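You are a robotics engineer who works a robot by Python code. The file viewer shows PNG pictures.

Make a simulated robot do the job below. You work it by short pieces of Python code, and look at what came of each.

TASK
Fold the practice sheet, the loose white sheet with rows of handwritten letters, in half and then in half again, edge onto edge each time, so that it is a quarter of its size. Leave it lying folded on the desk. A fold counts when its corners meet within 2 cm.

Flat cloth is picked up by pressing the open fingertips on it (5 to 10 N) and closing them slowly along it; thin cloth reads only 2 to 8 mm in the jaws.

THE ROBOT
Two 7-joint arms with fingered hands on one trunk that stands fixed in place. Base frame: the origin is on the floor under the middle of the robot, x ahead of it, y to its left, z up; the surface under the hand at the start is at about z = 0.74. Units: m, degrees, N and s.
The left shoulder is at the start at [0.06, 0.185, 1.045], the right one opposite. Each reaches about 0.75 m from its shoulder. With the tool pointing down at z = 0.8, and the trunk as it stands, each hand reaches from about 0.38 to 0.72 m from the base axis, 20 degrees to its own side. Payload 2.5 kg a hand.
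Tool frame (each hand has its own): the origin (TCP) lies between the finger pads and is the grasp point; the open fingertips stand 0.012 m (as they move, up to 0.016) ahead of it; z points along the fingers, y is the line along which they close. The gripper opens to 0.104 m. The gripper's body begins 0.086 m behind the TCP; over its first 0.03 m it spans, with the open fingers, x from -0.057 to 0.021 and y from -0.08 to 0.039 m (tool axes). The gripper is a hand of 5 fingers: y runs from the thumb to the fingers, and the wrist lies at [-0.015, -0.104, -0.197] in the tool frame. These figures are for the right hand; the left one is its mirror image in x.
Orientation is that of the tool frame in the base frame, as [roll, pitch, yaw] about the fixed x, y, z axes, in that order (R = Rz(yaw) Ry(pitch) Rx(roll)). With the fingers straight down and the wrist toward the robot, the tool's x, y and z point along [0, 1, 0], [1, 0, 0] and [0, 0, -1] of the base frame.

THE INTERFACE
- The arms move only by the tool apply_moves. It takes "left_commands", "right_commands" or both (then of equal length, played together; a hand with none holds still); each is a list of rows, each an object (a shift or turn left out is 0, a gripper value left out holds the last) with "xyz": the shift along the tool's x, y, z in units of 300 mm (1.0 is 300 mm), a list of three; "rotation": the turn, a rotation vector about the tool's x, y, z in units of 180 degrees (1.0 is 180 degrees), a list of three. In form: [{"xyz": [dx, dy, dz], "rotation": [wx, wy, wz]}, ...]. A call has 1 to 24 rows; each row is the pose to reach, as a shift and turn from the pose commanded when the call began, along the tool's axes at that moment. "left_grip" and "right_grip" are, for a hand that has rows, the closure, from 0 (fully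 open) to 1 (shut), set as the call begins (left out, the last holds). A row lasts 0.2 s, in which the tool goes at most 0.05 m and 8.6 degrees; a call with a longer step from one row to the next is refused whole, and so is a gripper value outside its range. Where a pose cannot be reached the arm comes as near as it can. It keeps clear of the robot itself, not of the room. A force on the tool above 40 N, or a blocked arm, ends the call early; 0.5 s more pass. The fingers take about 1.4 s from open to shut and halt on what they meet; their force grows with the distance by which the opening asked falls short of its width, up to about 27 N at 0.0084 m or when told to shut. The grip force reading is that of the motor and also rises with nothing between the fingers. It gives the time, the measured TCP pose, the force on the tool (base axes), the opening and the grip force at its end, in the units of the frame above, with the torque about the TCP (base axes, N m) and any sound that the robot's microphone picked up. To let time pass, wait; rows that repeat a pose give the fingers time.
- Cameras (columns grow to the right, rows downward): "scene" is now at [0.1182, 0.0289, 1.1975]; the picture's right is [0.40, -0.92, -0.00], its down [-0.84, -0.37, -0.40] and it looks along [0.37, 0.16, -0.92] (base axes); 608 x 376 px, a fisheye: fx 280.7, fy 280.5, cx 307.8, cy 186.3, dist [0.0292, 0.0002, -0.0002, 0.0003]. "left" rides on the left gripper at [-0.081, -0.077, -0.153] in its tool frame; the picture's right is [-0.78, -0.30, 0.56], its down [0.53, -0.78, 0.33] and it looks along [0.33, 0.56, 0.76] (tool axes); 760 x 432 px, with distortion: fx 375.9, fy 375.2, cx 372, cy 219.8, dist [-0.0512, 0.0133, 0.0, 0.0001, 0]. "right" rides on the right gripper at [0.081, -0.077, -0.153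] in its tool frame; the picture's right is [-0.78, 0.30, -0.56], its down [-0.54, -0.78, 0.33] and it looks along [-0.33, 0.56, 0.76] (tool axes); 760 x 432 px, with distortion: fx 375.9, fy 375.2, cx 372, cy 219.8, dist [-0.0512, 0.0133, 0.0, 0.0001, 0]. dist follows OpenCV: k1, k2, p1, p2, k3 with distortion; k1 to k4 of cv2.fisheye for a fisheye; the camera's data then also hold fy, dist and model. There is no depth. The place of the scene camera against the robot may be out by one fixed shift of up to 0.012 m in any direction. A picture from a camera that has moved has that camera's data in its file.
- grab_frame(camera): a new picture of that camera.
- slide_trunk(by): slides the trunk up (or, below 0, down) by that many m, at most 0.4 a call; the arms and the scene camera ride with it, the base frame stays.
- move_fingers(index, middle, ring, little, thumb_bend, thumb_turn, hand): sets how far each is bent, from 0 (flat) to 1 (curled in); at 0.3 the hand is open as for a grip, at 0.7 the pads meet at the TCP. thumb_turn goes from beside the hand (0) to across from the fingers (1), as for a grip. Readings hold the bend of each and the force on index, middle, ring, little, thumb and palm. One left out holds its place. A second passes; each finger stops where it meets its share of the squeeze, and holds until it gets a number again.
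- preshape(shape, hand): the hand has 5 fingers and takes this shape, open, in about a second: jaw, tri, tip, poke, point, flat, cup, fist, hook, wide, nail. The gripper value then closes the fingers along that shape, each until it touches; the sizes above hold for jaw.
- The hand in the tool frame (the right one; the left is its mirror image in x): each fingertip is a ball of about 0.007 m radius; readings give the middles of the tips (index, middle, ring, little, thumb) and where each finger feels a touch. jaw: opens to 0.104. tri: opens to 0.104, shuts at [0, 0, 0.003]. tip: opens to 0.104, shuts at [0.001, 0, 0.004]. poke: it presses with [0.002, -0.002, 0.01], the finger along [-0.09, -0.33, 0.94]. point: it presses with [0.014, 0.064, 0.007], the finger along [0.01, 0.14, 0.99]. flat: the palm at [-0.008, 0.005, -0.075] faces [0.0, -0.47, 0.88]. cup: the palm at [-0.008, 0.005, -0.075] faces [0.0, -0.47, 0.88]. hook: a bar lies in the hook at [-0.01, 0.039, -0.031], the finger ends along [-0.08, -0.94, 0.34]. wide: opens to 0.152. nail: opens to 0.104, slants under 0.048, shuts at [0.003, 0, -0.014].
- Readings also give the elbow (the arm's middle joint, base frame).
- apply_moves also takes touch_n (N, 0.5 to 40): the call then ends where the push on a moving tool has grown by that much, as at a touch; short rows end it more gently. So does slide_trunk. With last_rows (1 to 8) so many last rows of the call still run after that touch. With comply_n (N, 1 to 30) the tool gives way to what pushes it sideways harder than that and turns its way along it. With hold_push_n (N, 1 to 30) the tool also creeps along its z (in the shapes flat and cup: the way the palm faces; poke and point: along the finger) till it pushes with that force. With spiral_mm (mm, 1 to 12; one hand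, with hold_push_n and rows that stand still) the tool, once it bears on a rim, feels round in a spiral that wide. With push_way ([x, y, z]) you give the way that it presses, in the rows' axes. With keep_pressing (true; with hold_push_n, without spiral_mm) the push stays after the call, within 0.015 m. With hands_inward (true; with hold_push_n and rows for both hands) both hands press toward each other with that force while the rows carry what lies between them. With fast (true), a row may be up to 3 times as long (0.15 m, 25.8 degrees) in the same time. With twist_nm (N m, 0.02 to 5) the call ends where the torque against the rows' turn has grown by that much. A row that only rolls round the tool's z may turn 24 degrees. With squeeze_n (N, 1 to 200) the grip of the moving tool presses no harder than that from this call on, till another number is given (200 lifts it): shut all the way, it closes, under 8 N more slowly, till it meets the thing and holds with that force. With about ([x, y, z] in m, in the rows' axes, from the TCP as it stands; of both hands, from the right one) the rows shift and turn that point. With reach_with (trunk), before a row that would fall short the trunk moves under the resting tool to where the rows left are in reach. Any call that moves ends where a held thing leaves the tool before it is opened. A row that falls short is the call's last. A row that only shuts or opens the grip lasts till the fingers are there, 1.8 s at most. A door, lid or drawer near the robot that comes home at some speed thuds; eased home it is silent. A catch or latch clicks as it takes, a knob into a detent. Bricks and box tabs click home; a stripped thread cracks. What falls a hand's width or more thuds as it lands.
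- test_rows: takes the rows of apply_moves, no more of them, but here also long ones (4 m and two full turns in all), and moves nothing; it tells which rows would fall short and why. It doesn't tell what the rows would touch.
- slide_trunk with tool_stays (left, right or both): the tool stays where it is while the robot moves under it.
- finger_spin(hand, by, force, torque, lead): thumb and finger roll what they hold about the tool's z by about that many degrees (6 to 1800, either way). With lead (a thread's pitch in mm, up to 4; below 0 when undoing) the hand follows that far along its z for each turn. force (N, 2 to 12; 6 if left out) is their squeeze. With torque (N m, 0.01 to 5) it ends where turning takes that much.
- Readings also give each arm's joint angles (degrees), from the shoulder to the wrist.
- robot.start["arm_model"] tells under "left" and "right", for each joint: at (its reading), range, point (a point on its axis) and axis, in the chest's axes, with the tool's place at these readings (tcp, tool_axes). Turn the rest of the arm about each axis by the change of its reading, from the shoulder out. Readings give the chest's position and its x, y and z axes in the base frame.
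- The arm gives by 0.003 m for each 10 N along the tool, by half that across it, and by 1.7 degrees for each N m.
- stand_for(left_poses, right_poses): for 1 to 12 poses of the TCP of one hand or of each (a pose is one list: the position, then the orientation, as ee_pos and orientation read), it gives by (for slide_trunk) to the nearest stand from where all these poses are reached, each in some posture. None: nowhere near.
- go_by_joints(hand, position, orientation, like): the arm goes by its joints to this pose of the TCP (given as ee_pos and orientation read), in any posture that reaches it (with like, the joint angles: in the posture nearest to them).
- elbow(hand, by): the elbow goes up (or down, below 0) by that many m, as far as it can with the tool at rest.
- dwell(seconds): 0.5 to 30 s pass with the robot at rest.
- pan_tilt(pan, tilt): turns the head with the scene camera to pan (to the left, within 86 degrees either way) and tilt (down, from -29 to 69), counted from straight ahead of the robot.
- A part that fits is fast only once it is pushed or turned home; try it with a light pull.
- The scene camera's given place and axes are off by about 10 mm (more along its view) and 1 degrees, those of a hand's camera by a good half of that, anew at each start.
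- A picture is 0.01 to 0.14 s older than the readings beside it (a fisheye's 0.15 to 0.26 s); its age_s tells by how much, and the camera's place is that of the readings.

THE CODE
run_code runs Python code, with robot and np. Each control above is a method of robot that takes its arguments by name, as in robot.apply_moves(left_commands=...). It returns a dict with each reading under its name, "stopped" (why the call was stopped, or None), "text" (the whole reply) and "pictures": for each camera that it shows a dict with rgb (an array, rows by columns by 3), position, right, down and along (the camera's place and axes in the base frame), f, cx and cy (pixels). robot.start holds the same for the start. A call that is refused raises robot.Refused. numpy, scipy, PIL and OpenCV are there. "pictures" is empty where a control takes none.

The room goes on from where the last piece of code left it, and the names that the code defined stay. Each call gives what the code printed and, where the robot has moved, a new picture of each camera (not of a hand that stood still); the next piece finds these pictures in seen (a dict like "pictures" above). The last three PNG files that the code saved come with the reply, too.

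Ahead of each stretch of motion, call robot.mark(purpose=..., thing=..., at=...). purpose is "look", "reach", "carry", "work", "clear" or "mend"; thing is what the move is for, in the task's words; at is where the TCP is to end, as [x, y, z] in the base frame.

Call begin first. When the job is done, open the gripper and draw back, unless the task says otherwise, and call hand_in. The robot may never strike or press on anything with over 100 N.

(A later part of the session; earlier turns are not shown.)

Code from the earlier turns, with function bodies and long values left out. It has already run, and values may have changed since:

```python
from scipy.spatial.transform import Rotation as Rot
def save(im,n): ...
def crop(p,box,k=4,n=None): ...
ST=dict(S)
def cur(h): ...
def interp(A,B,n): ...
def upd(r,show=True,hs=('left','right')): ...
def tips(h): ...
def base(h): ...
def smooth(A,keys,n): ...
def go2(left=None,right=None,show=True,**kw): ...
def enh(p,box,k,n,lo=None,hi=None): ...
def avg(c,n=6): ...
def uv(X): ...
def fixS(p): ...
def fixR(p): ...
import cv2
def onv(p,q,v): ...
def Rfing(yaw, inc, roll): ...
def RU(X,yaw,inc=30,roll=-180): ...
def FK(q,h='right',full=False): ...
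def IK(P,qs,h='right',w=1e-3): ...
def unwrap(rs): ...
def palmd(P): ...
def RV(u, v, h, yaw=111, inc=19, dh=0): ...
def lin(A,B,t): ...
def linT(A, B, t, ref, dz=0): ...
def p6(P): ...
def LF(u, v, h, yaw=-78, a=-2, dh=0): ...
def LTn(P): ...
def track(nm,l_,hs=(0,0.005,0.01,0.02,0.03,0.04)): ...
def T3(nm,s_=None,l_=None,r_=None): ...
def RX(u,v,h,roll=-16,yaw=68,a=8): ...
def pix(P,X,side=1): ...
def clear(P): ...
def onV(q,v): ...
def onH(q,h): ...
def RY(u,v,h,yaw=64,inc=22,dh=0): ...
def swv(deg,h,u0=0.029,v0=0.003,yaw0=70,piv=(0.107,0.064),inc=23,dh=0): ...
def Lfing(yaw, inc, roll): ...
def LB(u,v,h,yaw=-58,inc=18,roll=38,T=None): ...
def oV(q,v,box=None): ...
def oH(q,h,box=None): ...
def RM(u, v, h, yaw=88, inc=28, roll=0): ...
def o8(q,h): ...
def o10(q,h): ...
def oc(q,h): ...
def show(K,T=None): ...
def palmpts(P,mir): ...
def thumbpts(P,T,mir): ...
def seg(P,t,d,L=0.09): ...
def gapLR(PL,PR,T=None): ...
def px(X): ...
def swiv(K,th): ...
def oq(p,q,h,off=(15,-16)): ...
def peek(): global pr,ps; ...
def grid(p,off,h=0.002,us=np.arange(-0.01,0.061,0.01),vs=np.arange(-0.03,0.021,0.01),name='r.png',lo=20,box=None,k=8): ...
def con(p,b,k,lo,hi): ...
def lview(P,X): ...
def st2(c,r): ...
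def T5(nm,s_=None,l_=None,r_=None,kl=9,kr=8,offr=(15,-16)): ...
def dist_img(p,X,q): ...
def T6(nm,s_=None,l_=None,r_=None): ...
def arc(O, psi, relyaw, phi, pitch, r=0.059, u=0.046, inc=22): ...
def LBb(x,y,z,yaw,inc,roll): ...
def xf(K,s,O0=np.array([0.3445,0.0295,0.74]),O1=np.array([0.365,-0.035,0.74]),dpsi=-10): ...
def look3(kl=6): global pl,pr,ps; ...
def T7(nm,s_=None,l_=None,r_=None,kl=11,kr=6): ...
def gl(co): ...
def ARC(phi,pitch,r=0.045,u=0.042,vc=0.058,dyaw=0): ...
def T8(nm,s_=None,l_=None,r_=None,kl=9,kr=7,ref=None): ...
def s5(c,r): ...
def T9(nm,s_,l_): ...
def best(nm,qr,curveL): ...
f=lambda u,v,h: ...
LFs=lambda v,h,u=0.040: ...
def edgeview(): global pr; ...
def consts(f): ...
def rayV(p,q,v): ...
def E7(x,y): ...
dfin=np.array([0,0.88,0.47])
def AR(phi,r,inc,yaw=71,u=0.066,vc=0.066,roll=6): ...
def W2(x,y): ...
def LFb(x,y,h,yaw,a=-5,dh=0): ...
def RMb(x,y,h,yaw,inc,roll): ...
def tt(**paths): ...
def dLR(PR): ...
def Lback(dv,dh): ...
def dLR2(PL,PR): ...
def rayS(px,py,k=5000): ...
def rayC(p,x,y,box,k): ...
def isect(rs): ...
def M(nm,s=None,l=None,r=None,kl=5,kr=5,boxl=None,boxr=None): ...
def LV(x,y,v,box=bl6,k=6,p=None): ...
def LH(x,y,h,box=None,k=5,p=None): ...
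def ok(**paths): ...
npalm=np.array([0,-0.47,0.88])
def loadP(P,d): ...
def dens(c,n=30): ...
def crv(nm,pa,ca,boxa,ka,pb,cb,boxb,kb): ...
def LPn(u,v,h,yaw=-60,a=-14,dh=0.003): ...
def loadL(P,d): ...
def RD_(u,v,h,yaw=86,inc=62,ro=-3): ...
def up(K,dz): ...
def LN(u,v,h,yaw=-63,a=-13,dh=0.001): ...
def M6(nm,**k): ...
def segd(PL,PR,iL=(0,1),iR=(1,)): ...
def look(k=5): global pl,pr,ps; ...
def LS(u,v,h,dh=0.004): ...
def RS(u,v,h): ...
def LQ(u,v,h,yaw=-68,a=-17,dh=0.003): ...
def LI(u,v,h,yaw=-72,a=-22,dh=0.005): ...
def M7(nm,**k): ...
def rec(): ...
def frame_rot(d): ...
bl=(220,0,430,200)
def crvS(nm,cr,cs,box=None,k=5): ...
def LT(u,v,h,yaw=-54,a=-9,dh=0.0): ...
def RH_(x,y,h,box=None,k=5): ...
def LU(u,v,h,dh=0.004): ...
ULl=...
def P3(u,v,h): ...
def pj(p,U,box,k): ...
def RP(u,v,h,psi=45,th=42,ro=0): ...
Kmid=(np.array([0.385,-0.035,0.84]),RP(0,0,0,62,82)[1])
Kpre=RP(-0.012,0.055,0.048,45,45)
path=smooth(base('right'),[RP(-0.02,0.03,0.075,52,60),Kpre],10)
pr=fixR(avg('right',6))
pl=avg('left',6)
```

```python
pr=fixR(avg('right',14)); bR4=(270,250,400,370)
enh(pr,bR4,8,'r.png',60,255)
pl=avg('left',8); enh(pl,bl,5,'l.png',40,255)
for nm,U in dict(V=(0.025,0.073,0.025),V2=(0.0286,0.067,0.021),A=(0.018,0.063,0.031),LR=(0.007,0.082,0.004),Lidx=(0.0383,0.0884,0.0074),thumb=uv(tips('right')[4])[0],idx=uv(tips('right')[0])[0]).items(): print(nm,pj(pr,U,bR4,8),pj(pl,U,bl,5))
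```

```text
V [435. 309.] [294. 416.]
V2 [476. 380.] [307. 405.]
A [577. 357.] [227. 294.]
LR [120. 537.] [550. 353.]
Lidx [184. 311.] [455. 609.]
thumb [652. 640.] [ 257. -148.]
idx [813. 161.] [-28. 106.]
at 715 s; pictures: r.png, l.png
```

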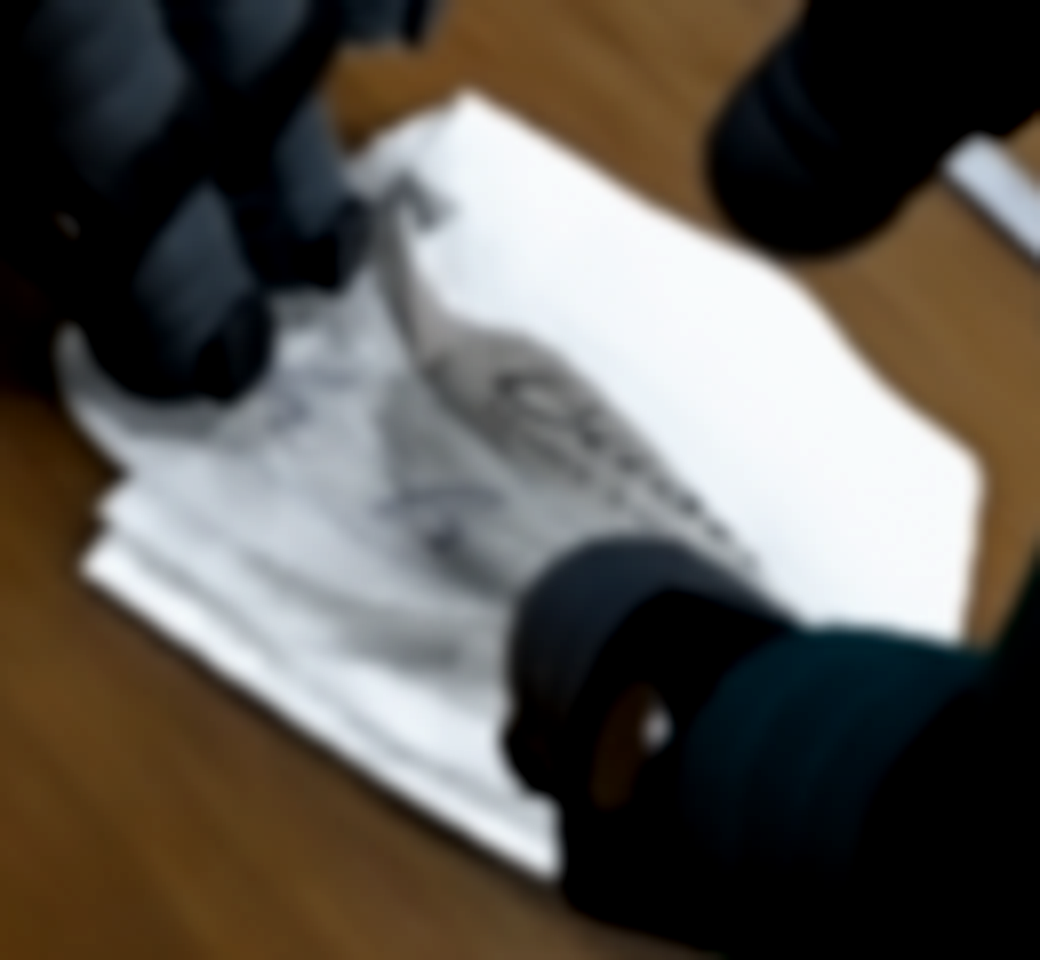

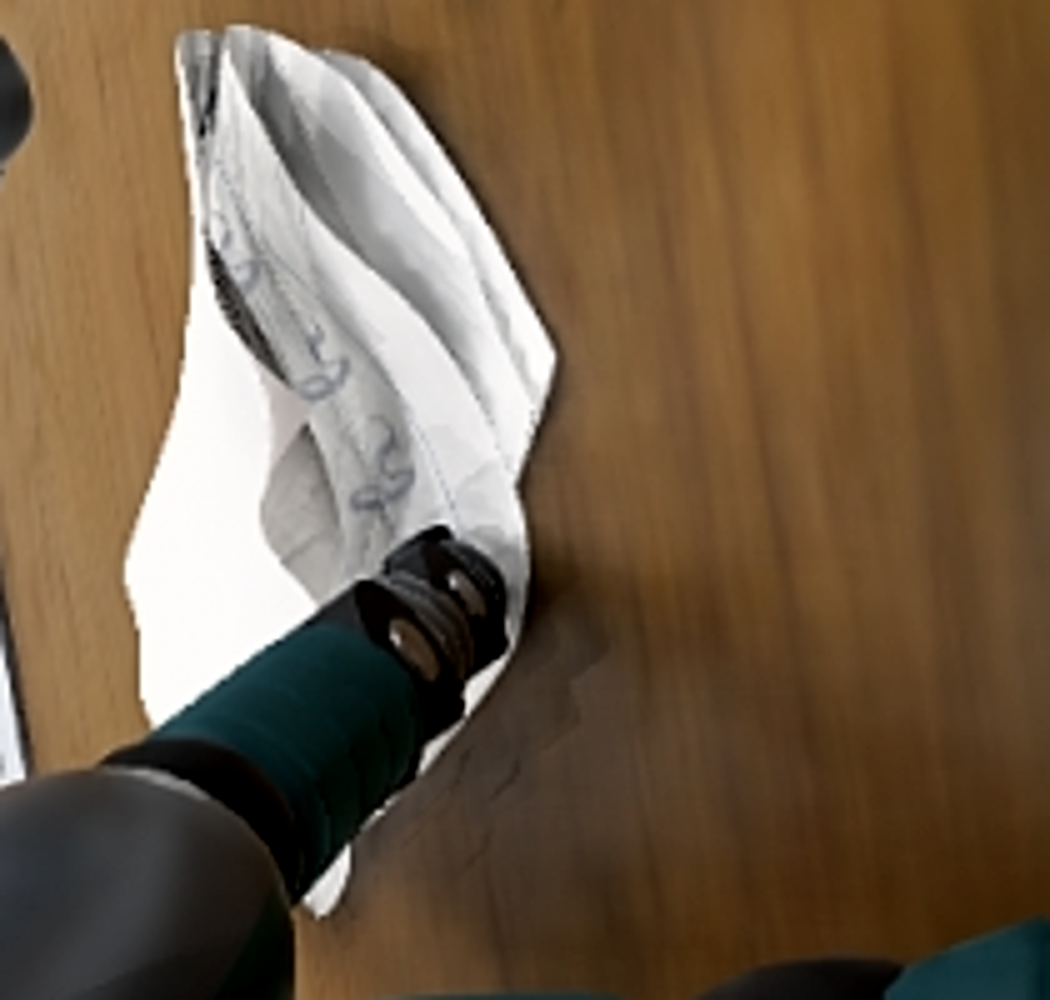

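```python
def M2(nm,l,r): return M(nm,l=l,r=r,kr=8,boxr=bR4)
M2('LR',(555,352),(82,567)); M2('UR',(535,400),(98,510)); M2('V',(308,412),(440,305)); M2('V?',(308,412),(420,365));M2('arch',(262,520),(395,200)); M2('ULtip',(524,520),(62,390))
LLl=[(182,40),(190,130),(203,225),(215,275),(235,320),(255,348),(275,372),(295,392),(308,412),(285,450),(268,480),(260,520),(275,555),(300,585),(315,603)]
crv('LL',pr,[(760,570),(700,490),(640,425),(590,375),(550,345),(500,330),(470,322),(440,305),(420,265),(405,225),(395,200)],bR4,8,pl,LLl,bl,5)
crv('UL near',pr,[(505,610),(430,605),(370,595),(300,575),(230,540),(170,500),(125,465),(80,420),(62,380),(62,330)],bR4,8,pl,ULl,bl,5)
enh(pr,(305,265,370,325),16,'r.png',70,250)
```

```text
LR [0.0059, 0.0826, 0.0025] [0.0014, 0.0014]
UR [0.011, 0.0842, 0.0039] [0.0011, 0.0011]
V [0.0244, 0.0731, 0.0246] [0.001, 0.001]
V? [0.0257, 0.0712, 0.0216] [0.0011, 0.0011]
arch [0.0331, 0.0801, 0.0281] [0.0007, 0.0007]
ULtip [0.0208, 0.0918, 0.0049] [0.0009, 0.0009]
LL [[0.0446, 0.0373, 0.0162, 0.0], [0.0782, 0.0398, 0.0066, 0.0], [0.0269, 0.055, 0.0265, 0.0], [0.0222, 0.0609, 0.029, 0.0], [0.0459, 0.0625, 0.0208, 0.0], [0.0367, 0.0672, 0.0225, 0.0], [0.0214, 0.0705, 0.0271, 0.0], [0.0282, 0.0727, 0.0244, 0.0], [0.0161, 0.0763, 0.0303, 0.0], [0.0271, 0.0786, 0.0282, 0.0], [0.0087, 0.0807, 0.0356, 0.0]]
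UL near [[0.0204, 0.0553, 0.0107, 0.0], [0.0222, 0.0598, 0.0067, 0.0], [0.024, 0.0638, 0.0037, 0.0], [0.0279, 0.0687, -0.0002, 0.0], [0.0348, 0.0744, -0.0046, 0.0], [0.0321, 0.0801, -0.0029, 0.0006], [0.0277, 0.0846, -0.0002, 0.001], [0.023, 0.0893, 0.003, 0.0011], [0.0203, 0.0922, 0.0055, 0.0006], [0.0098, 0.0941, 0.0128, 0.0]]
at 715 s; pictures: r.png
```

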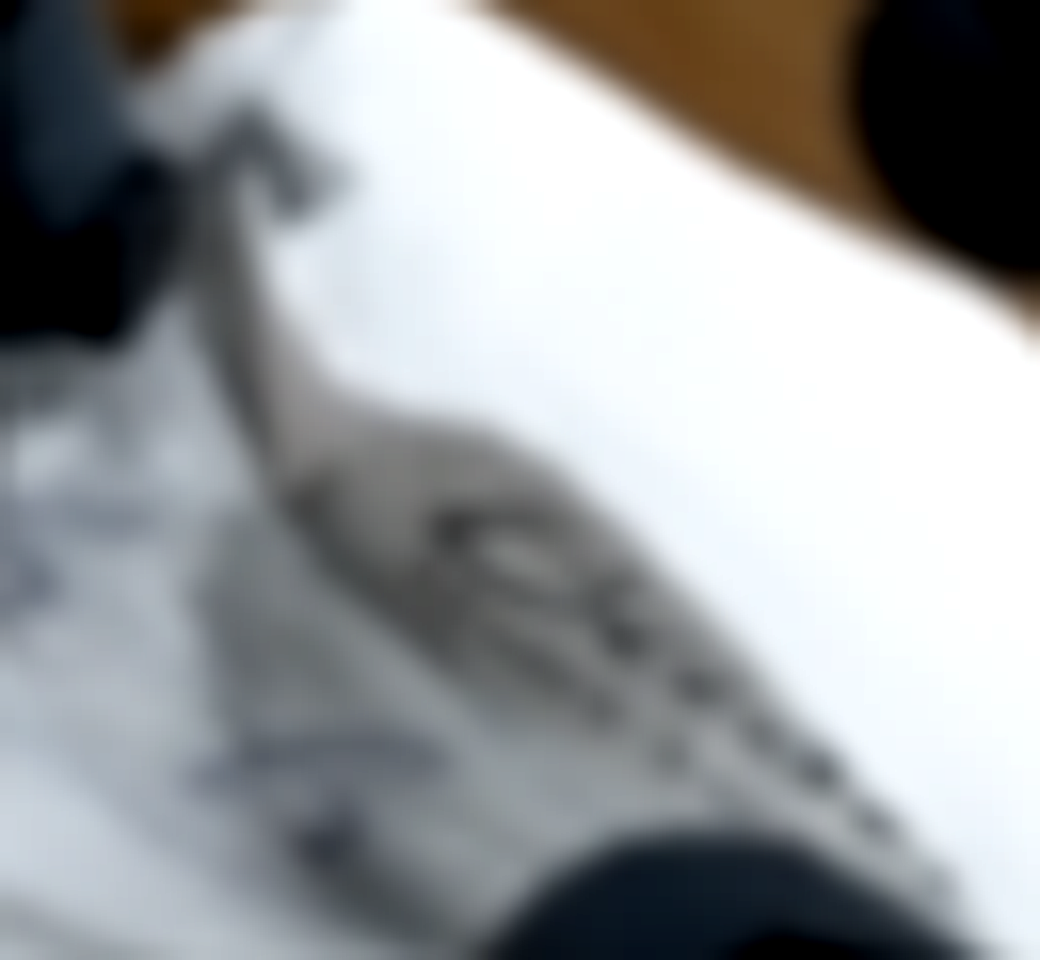

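```python
def RT(u,v,h,psi=40,th=45,ro=0,w=None):
    # right THUMB tip centre at (u,v,h); w = opening it will have
    R=RP(0,0,0,psi,th,ro)[1]; w=ST['right_width'] if w is None else w
    return (P3(u,v,h)-R@np.array([0,-(0.009+w/2),0.003]),R)
path=smooth(base('right'),[RT(-0.005,0.059,0.0215),RT(0.013,0.0615,0.0195),RT(0.024,0.0625,0.0192)],9)
ok(right=path); go2(right=path)
def look2(box=None,k=8):
    global pl,pr
    pr=fixR(avg('right',10)); pl=avg('left',6)
    enh(pr,box or bR4,k,'r.png',45,255); enh(pl,bl,5,'l.png',40,255)
    print('R idx,thumb',uv(tips('right')[[0,4]]).round(4).tolist(),'w',ST['right_width'],'ff',ST['right_finger forces'],'L',uv(tips('left')[:2]).round(4).tolist(),ST['left_wrist_force'])
bR4=(260,235,410,375)
look2(k=7)
```

```text
stopped: None t 716.7 chest [0.003, 0.0009, 1.0514]
right [0.4147, 0.0856, 0.7749] [135.3, -0.6, 129.9] F [-0.9, 0.5, -0.5] w 0.0191 g 0.0 ff [0.0, 0.0, 0.0, 0.0, 0.1, 0.1] q [-9.7, -1.9, -26.4, 115.3, -153.5, 30.0, 149.1]
R idx,thumb [[0.0485, 0.0693, 0.0436], [0.0237, 0.0643, 0.0198]] w 0.0191 ff [0.0, 0.0, 0.0, 0.0, 0.1, 0.1] L [[0.0383, 0.0889, 0.0076], [0.0634, 0.0869, 0.0098]] [-0.4, -0.8, 1.3]
at 717 s; pictures: scene, right, r.png, l.png
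```

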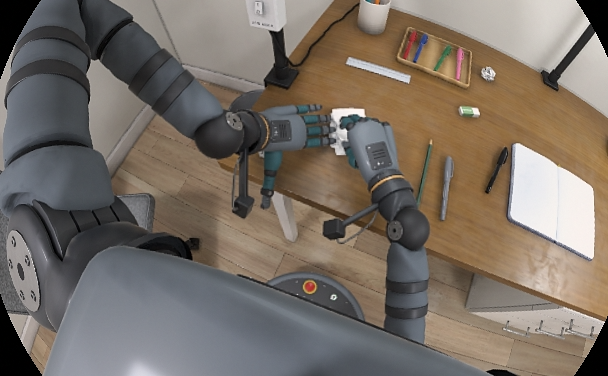

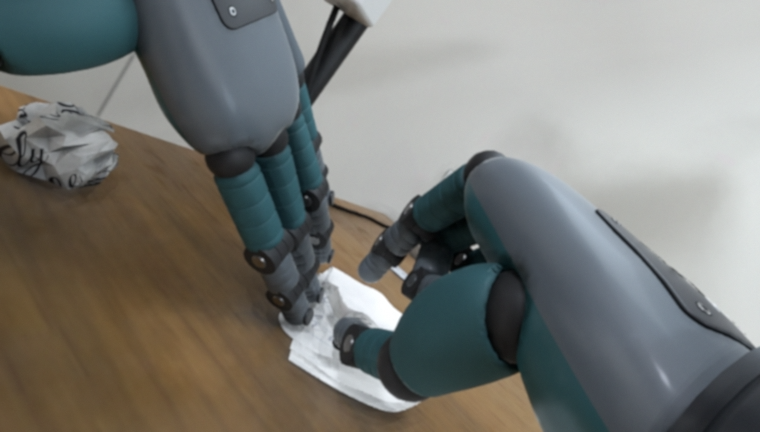

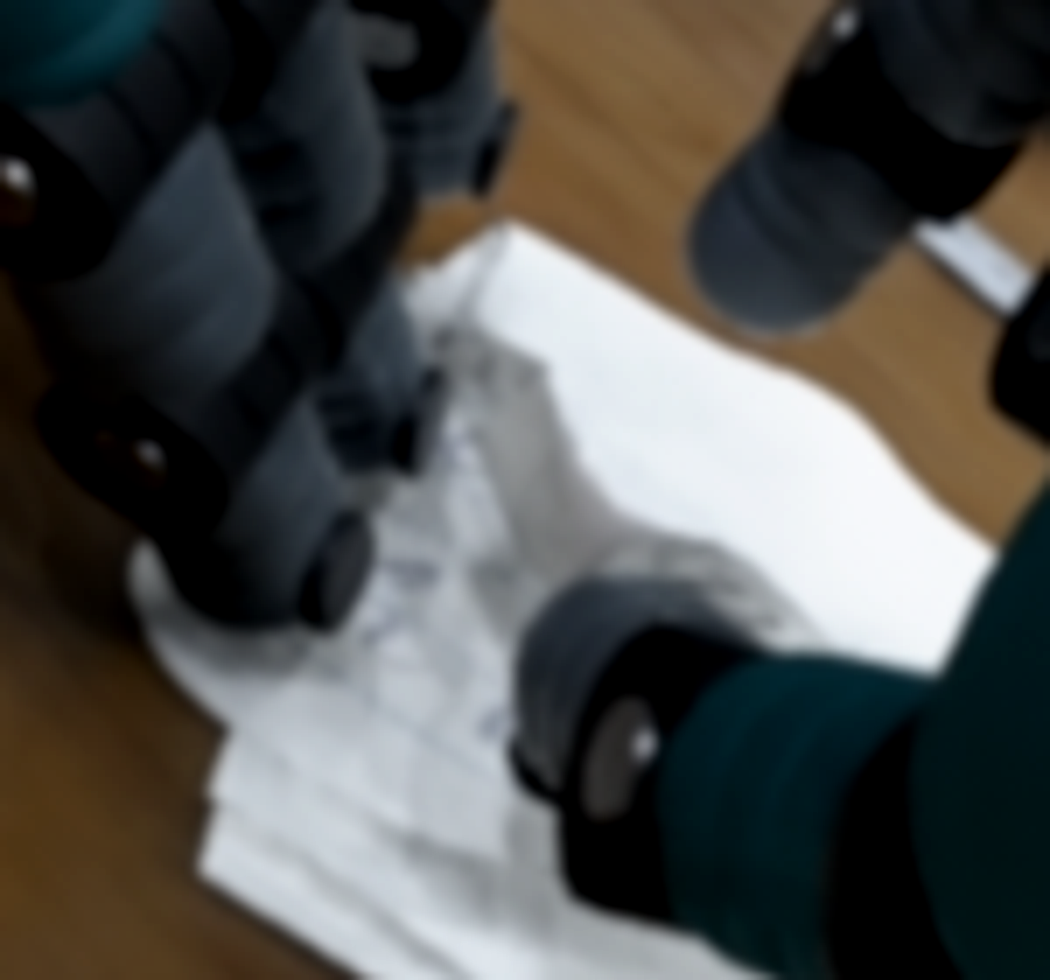

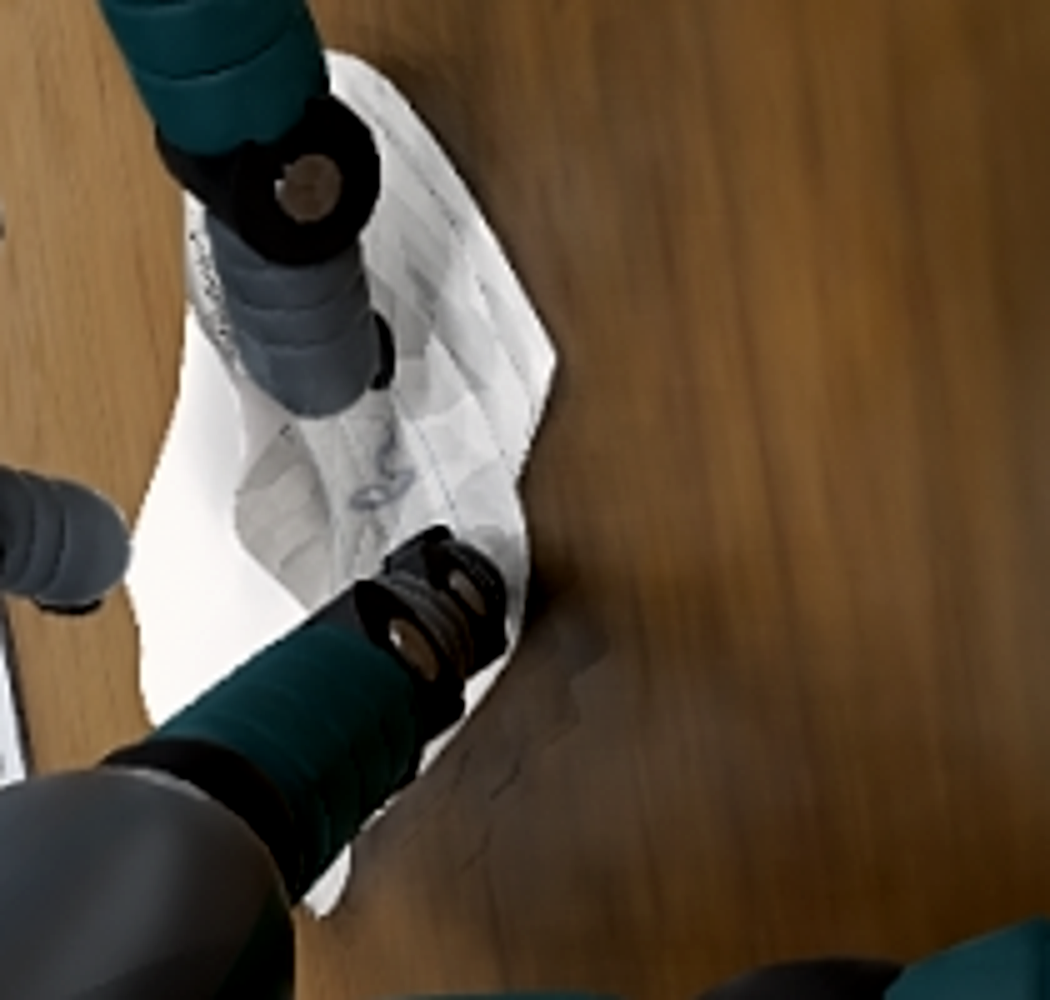

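```python
enh(pr,(315,280,380,340),16,'r.png',70,250)
enh(pl,(250,55,310,125),14,'l.png',70,250)
def M2(nm,l,r,k=7): return M(nm,l=l,r=r,kr=k,boxr=bR4)
M2('V',(292,412),(560,585)); M2('B',(237,500),(545,365)); M2('A',(205,325),(720,545))
T=uv(tips('right')[4])[0]; print(pj(pl,T,(250,55,310,125),14),pj(pr,T,(315,280,380,340),16))
```

```text
V [0.0271, 0.0693, 0.0209] [0.0025, 0.0025]
B [0.0315, 0.0788, 0.0303] [0.0011, 0.0011]
A [0.021, 0.0639, 0.0312] [0.0017, 0.0017]
[474. 220.] [565. 723.]
at 717 s; pictures: r.png, l.png
```

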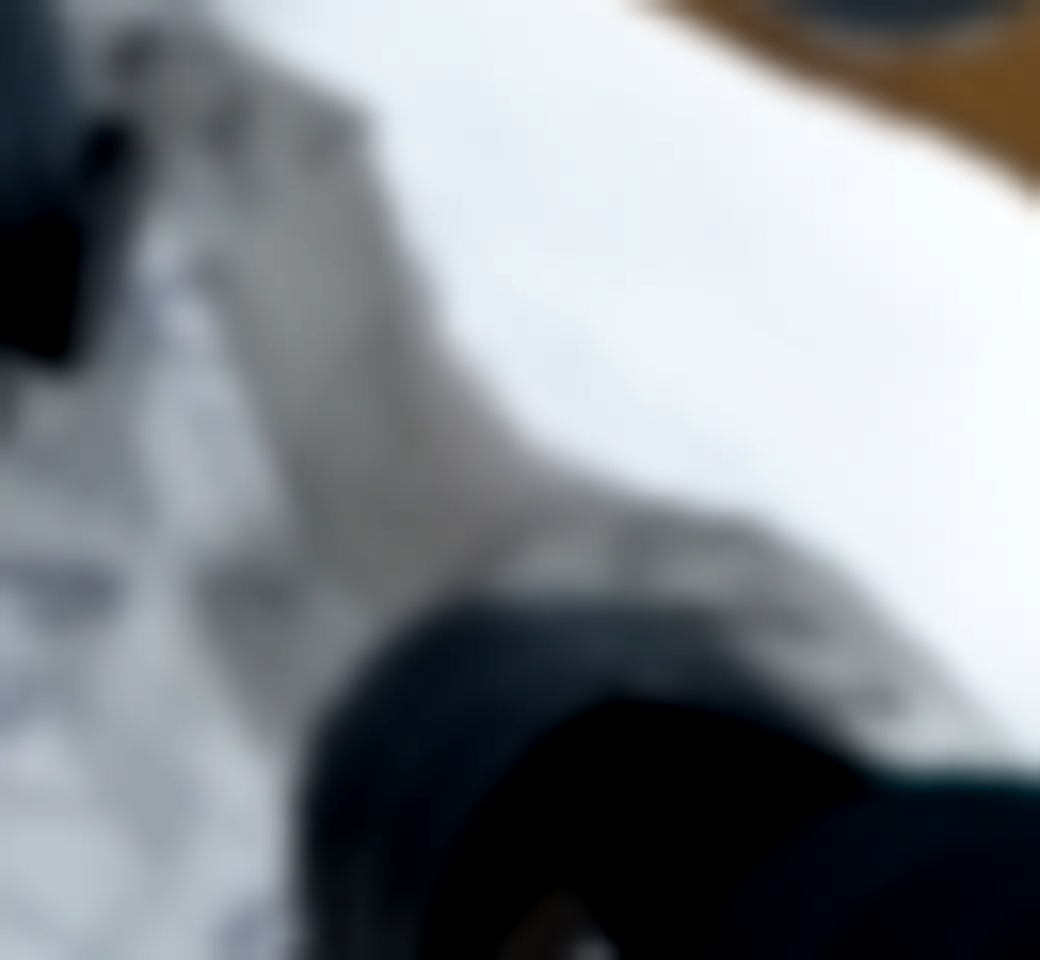

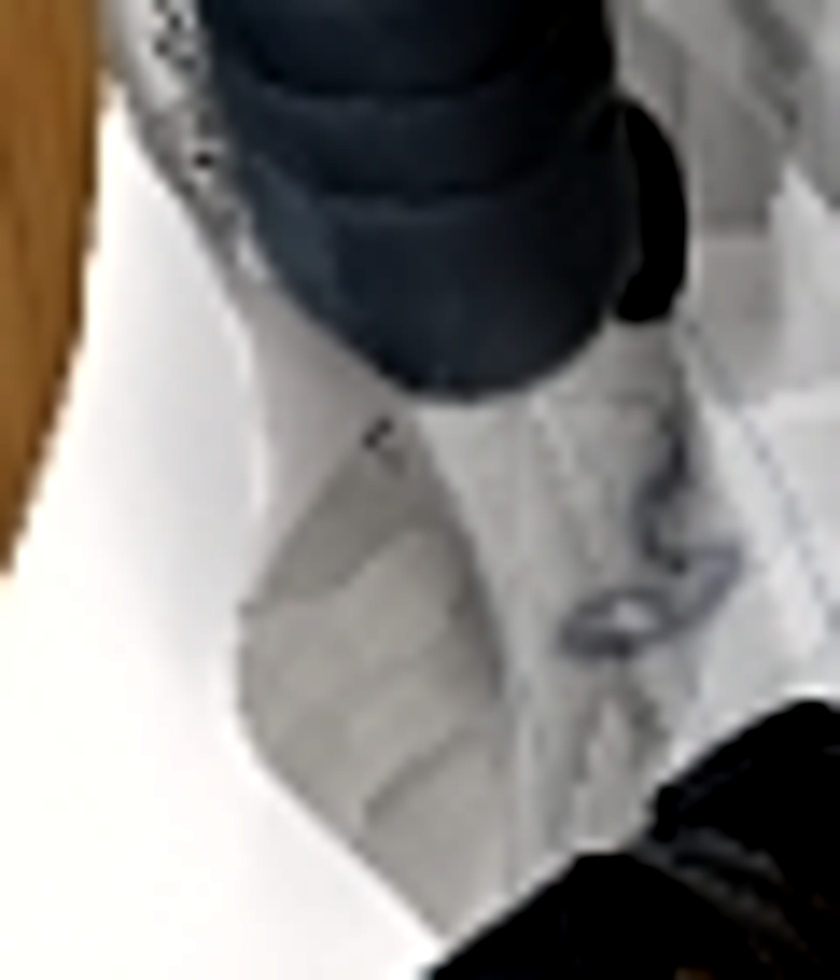

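```python
dv=-0.0018
path=smooth(base('right'),[RT(0.0245,0.0605+dv,0.0186),RT(0.0315,0.0598+dv,0.018)],5)
ok(right=path); go2(right=path)
K=RT(0.0315,0.0605+dv,0.0182,w=0.003)
path=interp(base('right'),K,3)+[K]
go2(right=path,right_grip=0.955)
print(ST['right_fingertips'])
look2(k=7)
```

```text
stopped: None t 718.0 chest [0.0031, 0.0009, 1.0514]
right [0.4235, 0.0847, 0.7735] [135.5, -0.7, 129.9] F [0.2, 0.9, -0.3] w 0.0191 g 0.1 ff [0.0, 0.0, 0.0, 0.0, 0.0, 0.1] q [-8.0, -1.9, -25.9, 113.7, -152.4, 29.9, 148.8]
stopped: stopped in row 4 (right hand): the force on the tool passed its limit at 93 N (the readings are from after the stop); the commanded pose is now the measured one t 719.5 chest [0.003, 0.001, 1.0514]
right [0.418, 0.0826, 0.7689] [135.2, -0.5, 129.9] F [-0.9, 0.8, 0.4] w 0.0058 g 18.3 ff [0.1, 0.0, 0.0, 0.0, 0.1, 0.0] q [-9.2, -0.8, -26.2, 114.0, -151.6, 28.7, 148.2]
Traceback (most recent call last):
  File "code555", line 6, in <module>
    go2(right=path,right_grip=0.955)
    ~~~^^^^^^^^^^^^^^^^^^^^^^^^^^^^^
  File "code46", line 8, in go2
    if 'left the tool' not in r['stopped']: raise RuntimeError(r['stopped'])
                                            ^^^^^^^^^^^^^^^^^^^^^^^^^^^^^^^^
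RuntimeError: stopped in row 4 (right hand): the force on the tool passed its limit at 93 N (the readings are from after the stop); the commanded pose is now the measured one
at 720 s; hardest force stop 93 N; pictures: scene, right
```

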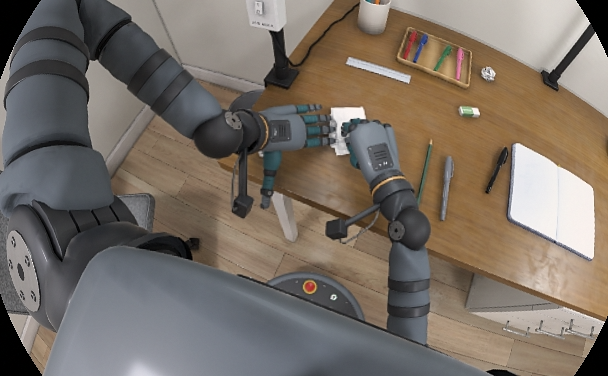

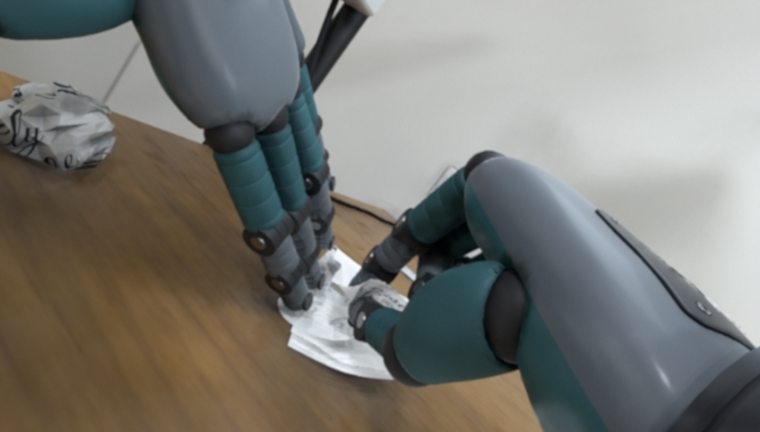

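```python
print({k:ST[k] for k in ST if k.startswith('right')})
p,R=cur('right'); wr=p+R@np.array([-0.015,-0.104,-0.197]); el=np.array(ST['right_elbow'])
print('wrist',wr.round(3),'elbow',el)
print('cam',pr['position'])
pr=fixR(avg('right',8)); ps=fixS(avg('scene',8)); pl=avg('left',6)
for nm,q,ds in (('MCP',(403,372),(0.11,0.12,0.13,0.14)),('IP',(362,322),(0.16,0.17)),('CMC',(510,312),(0.09,0.10,0.11))):
    o,d=rayC(pr,q[0],q[1],(0,0,760,432),1)
    print(nm,[np.ravel(uv(o+t*d)).round(3).tolist() for t in ds])
save(crop(ps,(300,90,470,300),5),'s.png'); save(cv2.resize(pr['rgb'],None,fx=1.6,fy=1.6,interpolation=cv2.INTER_CUBIC),'r.png'); enh(pl,bl,5,'l.png',40,255)
print(robot.start['arm_model']['right'] if isinstance(robot.start['arm_model'],dict) else None)
```

```text
{'right_ee_pos': [0.418, 0.0826, 0.7689], 'right_orientation': [135.2, -0.5, 129.9], 'right_wrist_force': [-0.9, 0.8, 0.4], 'right_wrist_torque': [0.0, 0.0, 0.0], 'right_width': 0.0058, 'right_grip_force': 18.3, 'right_shape': 'tip', 'right_bend': [0.71, 0.98, 1.0, 1.0, 0.68, 1.0], 'right_finger forces': [0.1, 0.0, 0.0, 0.0, 0.1, 0.0], 'right_fingertips': [[0.0013, 0.0059, 0.0013], [-0.0087, -0.0031, -0.0544], [-0.0253, -0.0074, -0.0622], [-0.0358, -0.0061, -0.0669], [-0.0016, -0.0061, 0.0002]], 'right_joint angles': [-9.2, -0.8, -26.2, 114.0, -151.6, 28.7, 148.2], 'right_elbow': [0.0351, -0.174, 0.7815], 'right_mean force': [0.04, -0.68, 3.49], "right joints allow a turn about the tool's z of": [0.0, -310.0], 'right_still pressing with': 9, 'right_touch': [None, [-0.0158, 0.0871, -0.042], None, None, None]}
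wrist [ 0.265 -0.066  0.835] elbow [ 0.0351 -0.174   0.7815]
cam [0.2391 0.0421 0.8284]
MCP [[-0.047, 0.061, 0.042], [-0.038, 0.057, 0.038], [-0.03, 0.053, 0.035], [-0.022, 0.048, 0.031]]
IP [[0.006, 0.063, 0.027], [0.015, 0.061, 0.024]]
CMC [[-0.062, 0.058, 0.075], [-0.054, 0.053, 0.074], [-0.045, 0.048, 0.073]]
{'at': [92.54, 42.91, -68.12, 102.16, -114.67, 92.15, -126.0], 'range': [[-66.0, 170.0], [-23.0, 147.0], [-147.0, 147.0], [2.0, 144.0], [-164.0, 164.0], [-115.0, 115.0], [-172.0, 172.0]], 'point': [[0.0565, -0.1255, 0.0001], [0.0565, -0.1857, 0.0], [0.1157, -0.2408, 0.0028], [0.2663, -0.3559, 0.0174], [0.3195, -0.3005, 0.0513], [0.3967, -0.1604, 0.1184], [0.4301, -0.1604, 0.0746]], 'axis': [[0.0, -1.0, -0.0007], [0.0477, 0.0007, -0.9989], [0.7316, -0.6808, 0.0345], [-0.2977, -0.2736, 0.9146], [0.4454, 0.8076, 0.3866], [-0.6431, 0.589, -0.4895], [0.6059, 0.0003, -0.7956]], 'slides': [False, False, False, False, False, False, False], 'tcp': [0.5022, -0.1453, -0.0783], 'tool_axes': [[0.001, 1.0, 0.0012], [1.0, -0.001, 0.0051], [0.0051, 0.0012, -1.0]]}
at 720 s; pictures: s.png, r.png, l.png
```

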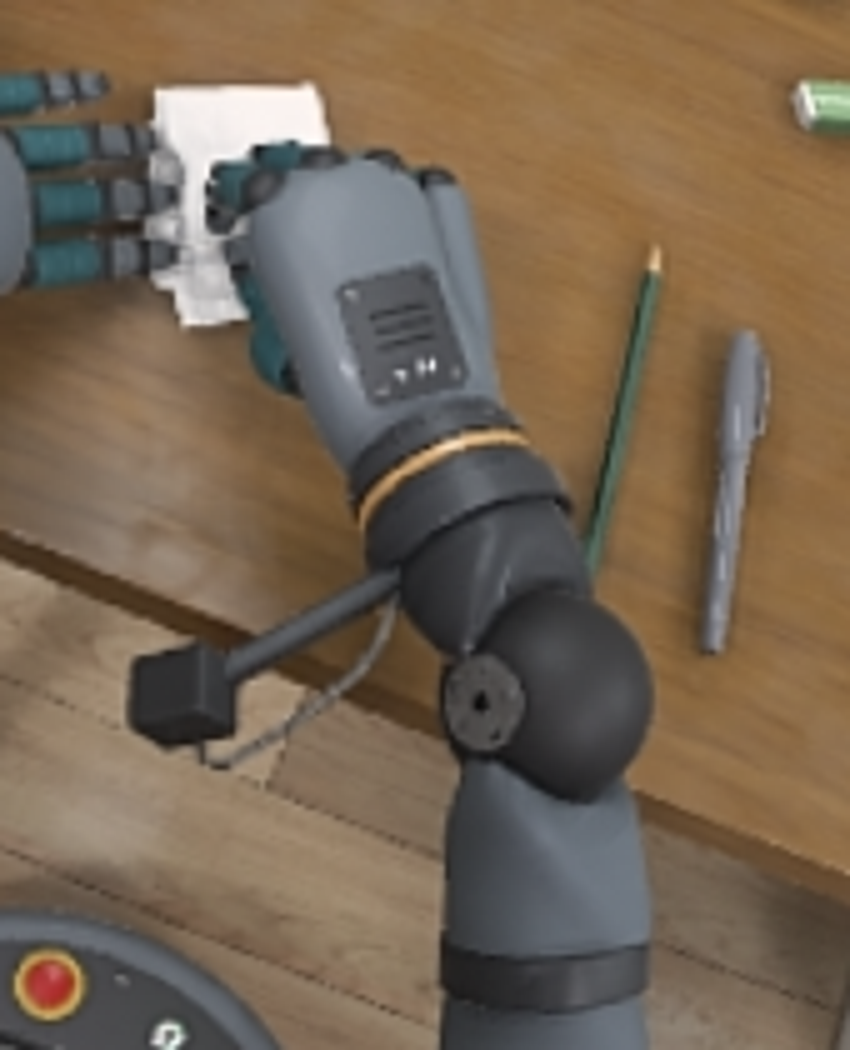

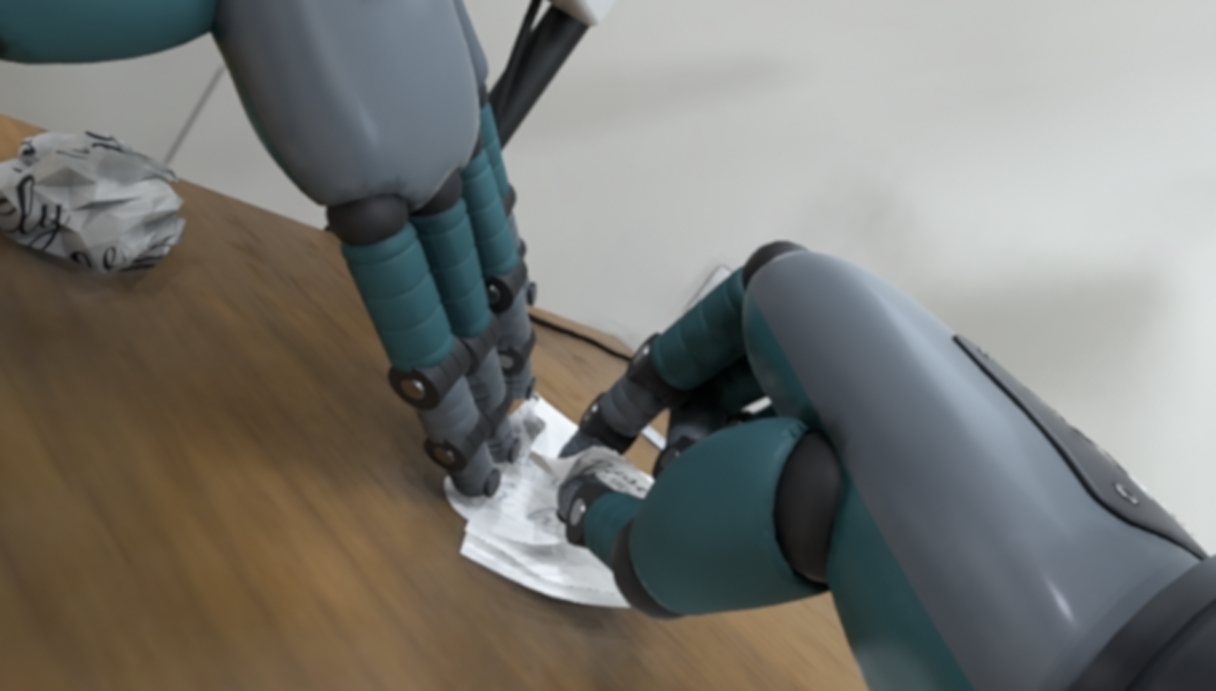

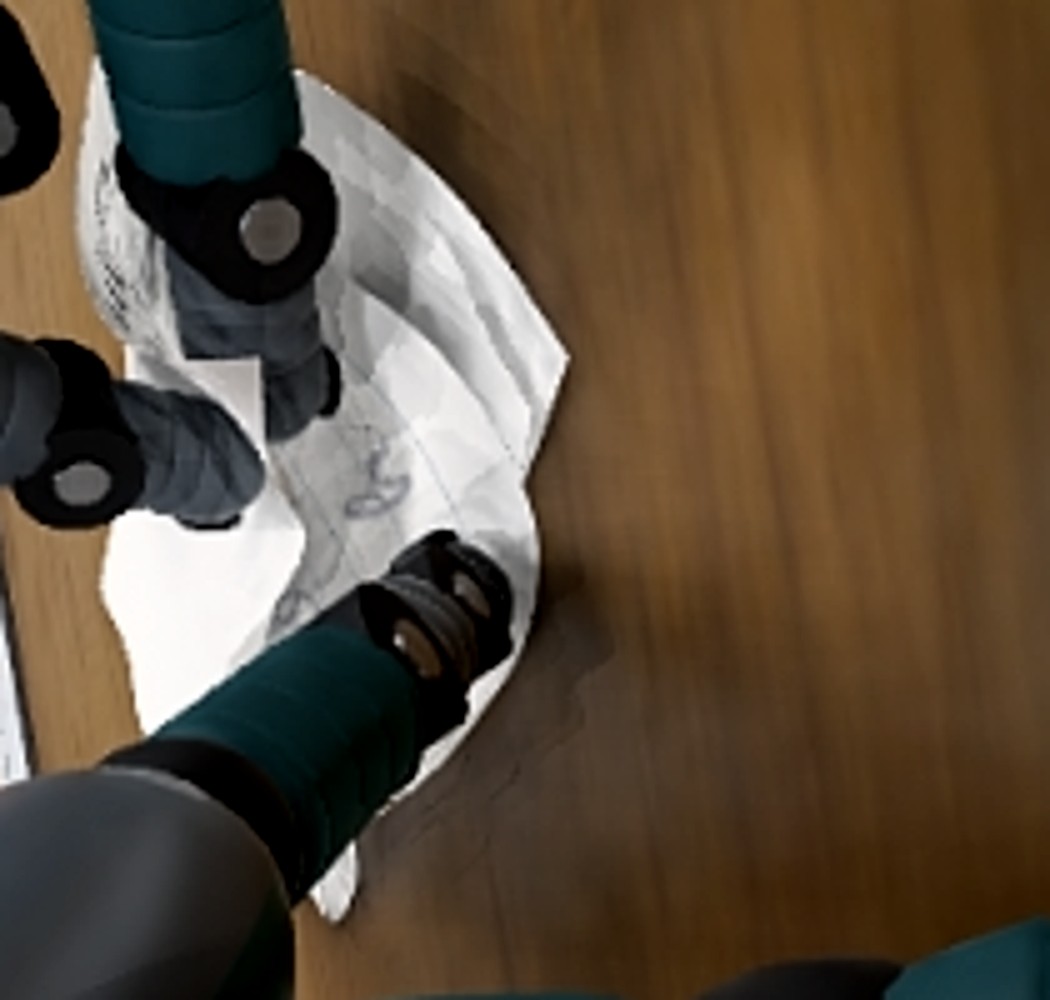

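```python
enh(pl,(230,50,310,130),12,'s.png',50,250)
K=base('right')
go2(right=[K,K,K],right_grip=0.82)
print(ST['right_fingertips'])
look2(k=7)
```

```text
stopped: None t 721.0 chest [0.003, 0.001, 1.0514]
right [0.4183, 0.0819, 0.7681] [135.2, -0.5, 129.8] F [-0.2, -0.2, -0.8] w 0.0204 g 0.1 ff [0.0, 0.0, 0.0, 0.0, 0.1, 0.1] q [-9.1, -0.8, -26.1, 113.8, -151.4, 28.5, 148.2]
[[0.0005, 0.0167, 0.0034], [-0.0098, -0.0033, -0.0473], [-0.0253, -0.0075, -0.0551], [-0.0362, -0.0079, -0.0626], [0.0001, -0.0159, 0.0026]]
R idx,thumb [[0.0499, 0.065, 0.0375], [0.0268, 0.0597, 0.0151]] w 0.0204 ff [0.0, 0.0, 0.0, 0.0, 0.1, 0.1] L [[0.0391, 0.0874, 0.0083], [0.0649, 0.0858, 0.0114]] [0.0, -0.6, 1.3]
at 721 s; pictures: scene, right, s.png, r.png, l.png
```

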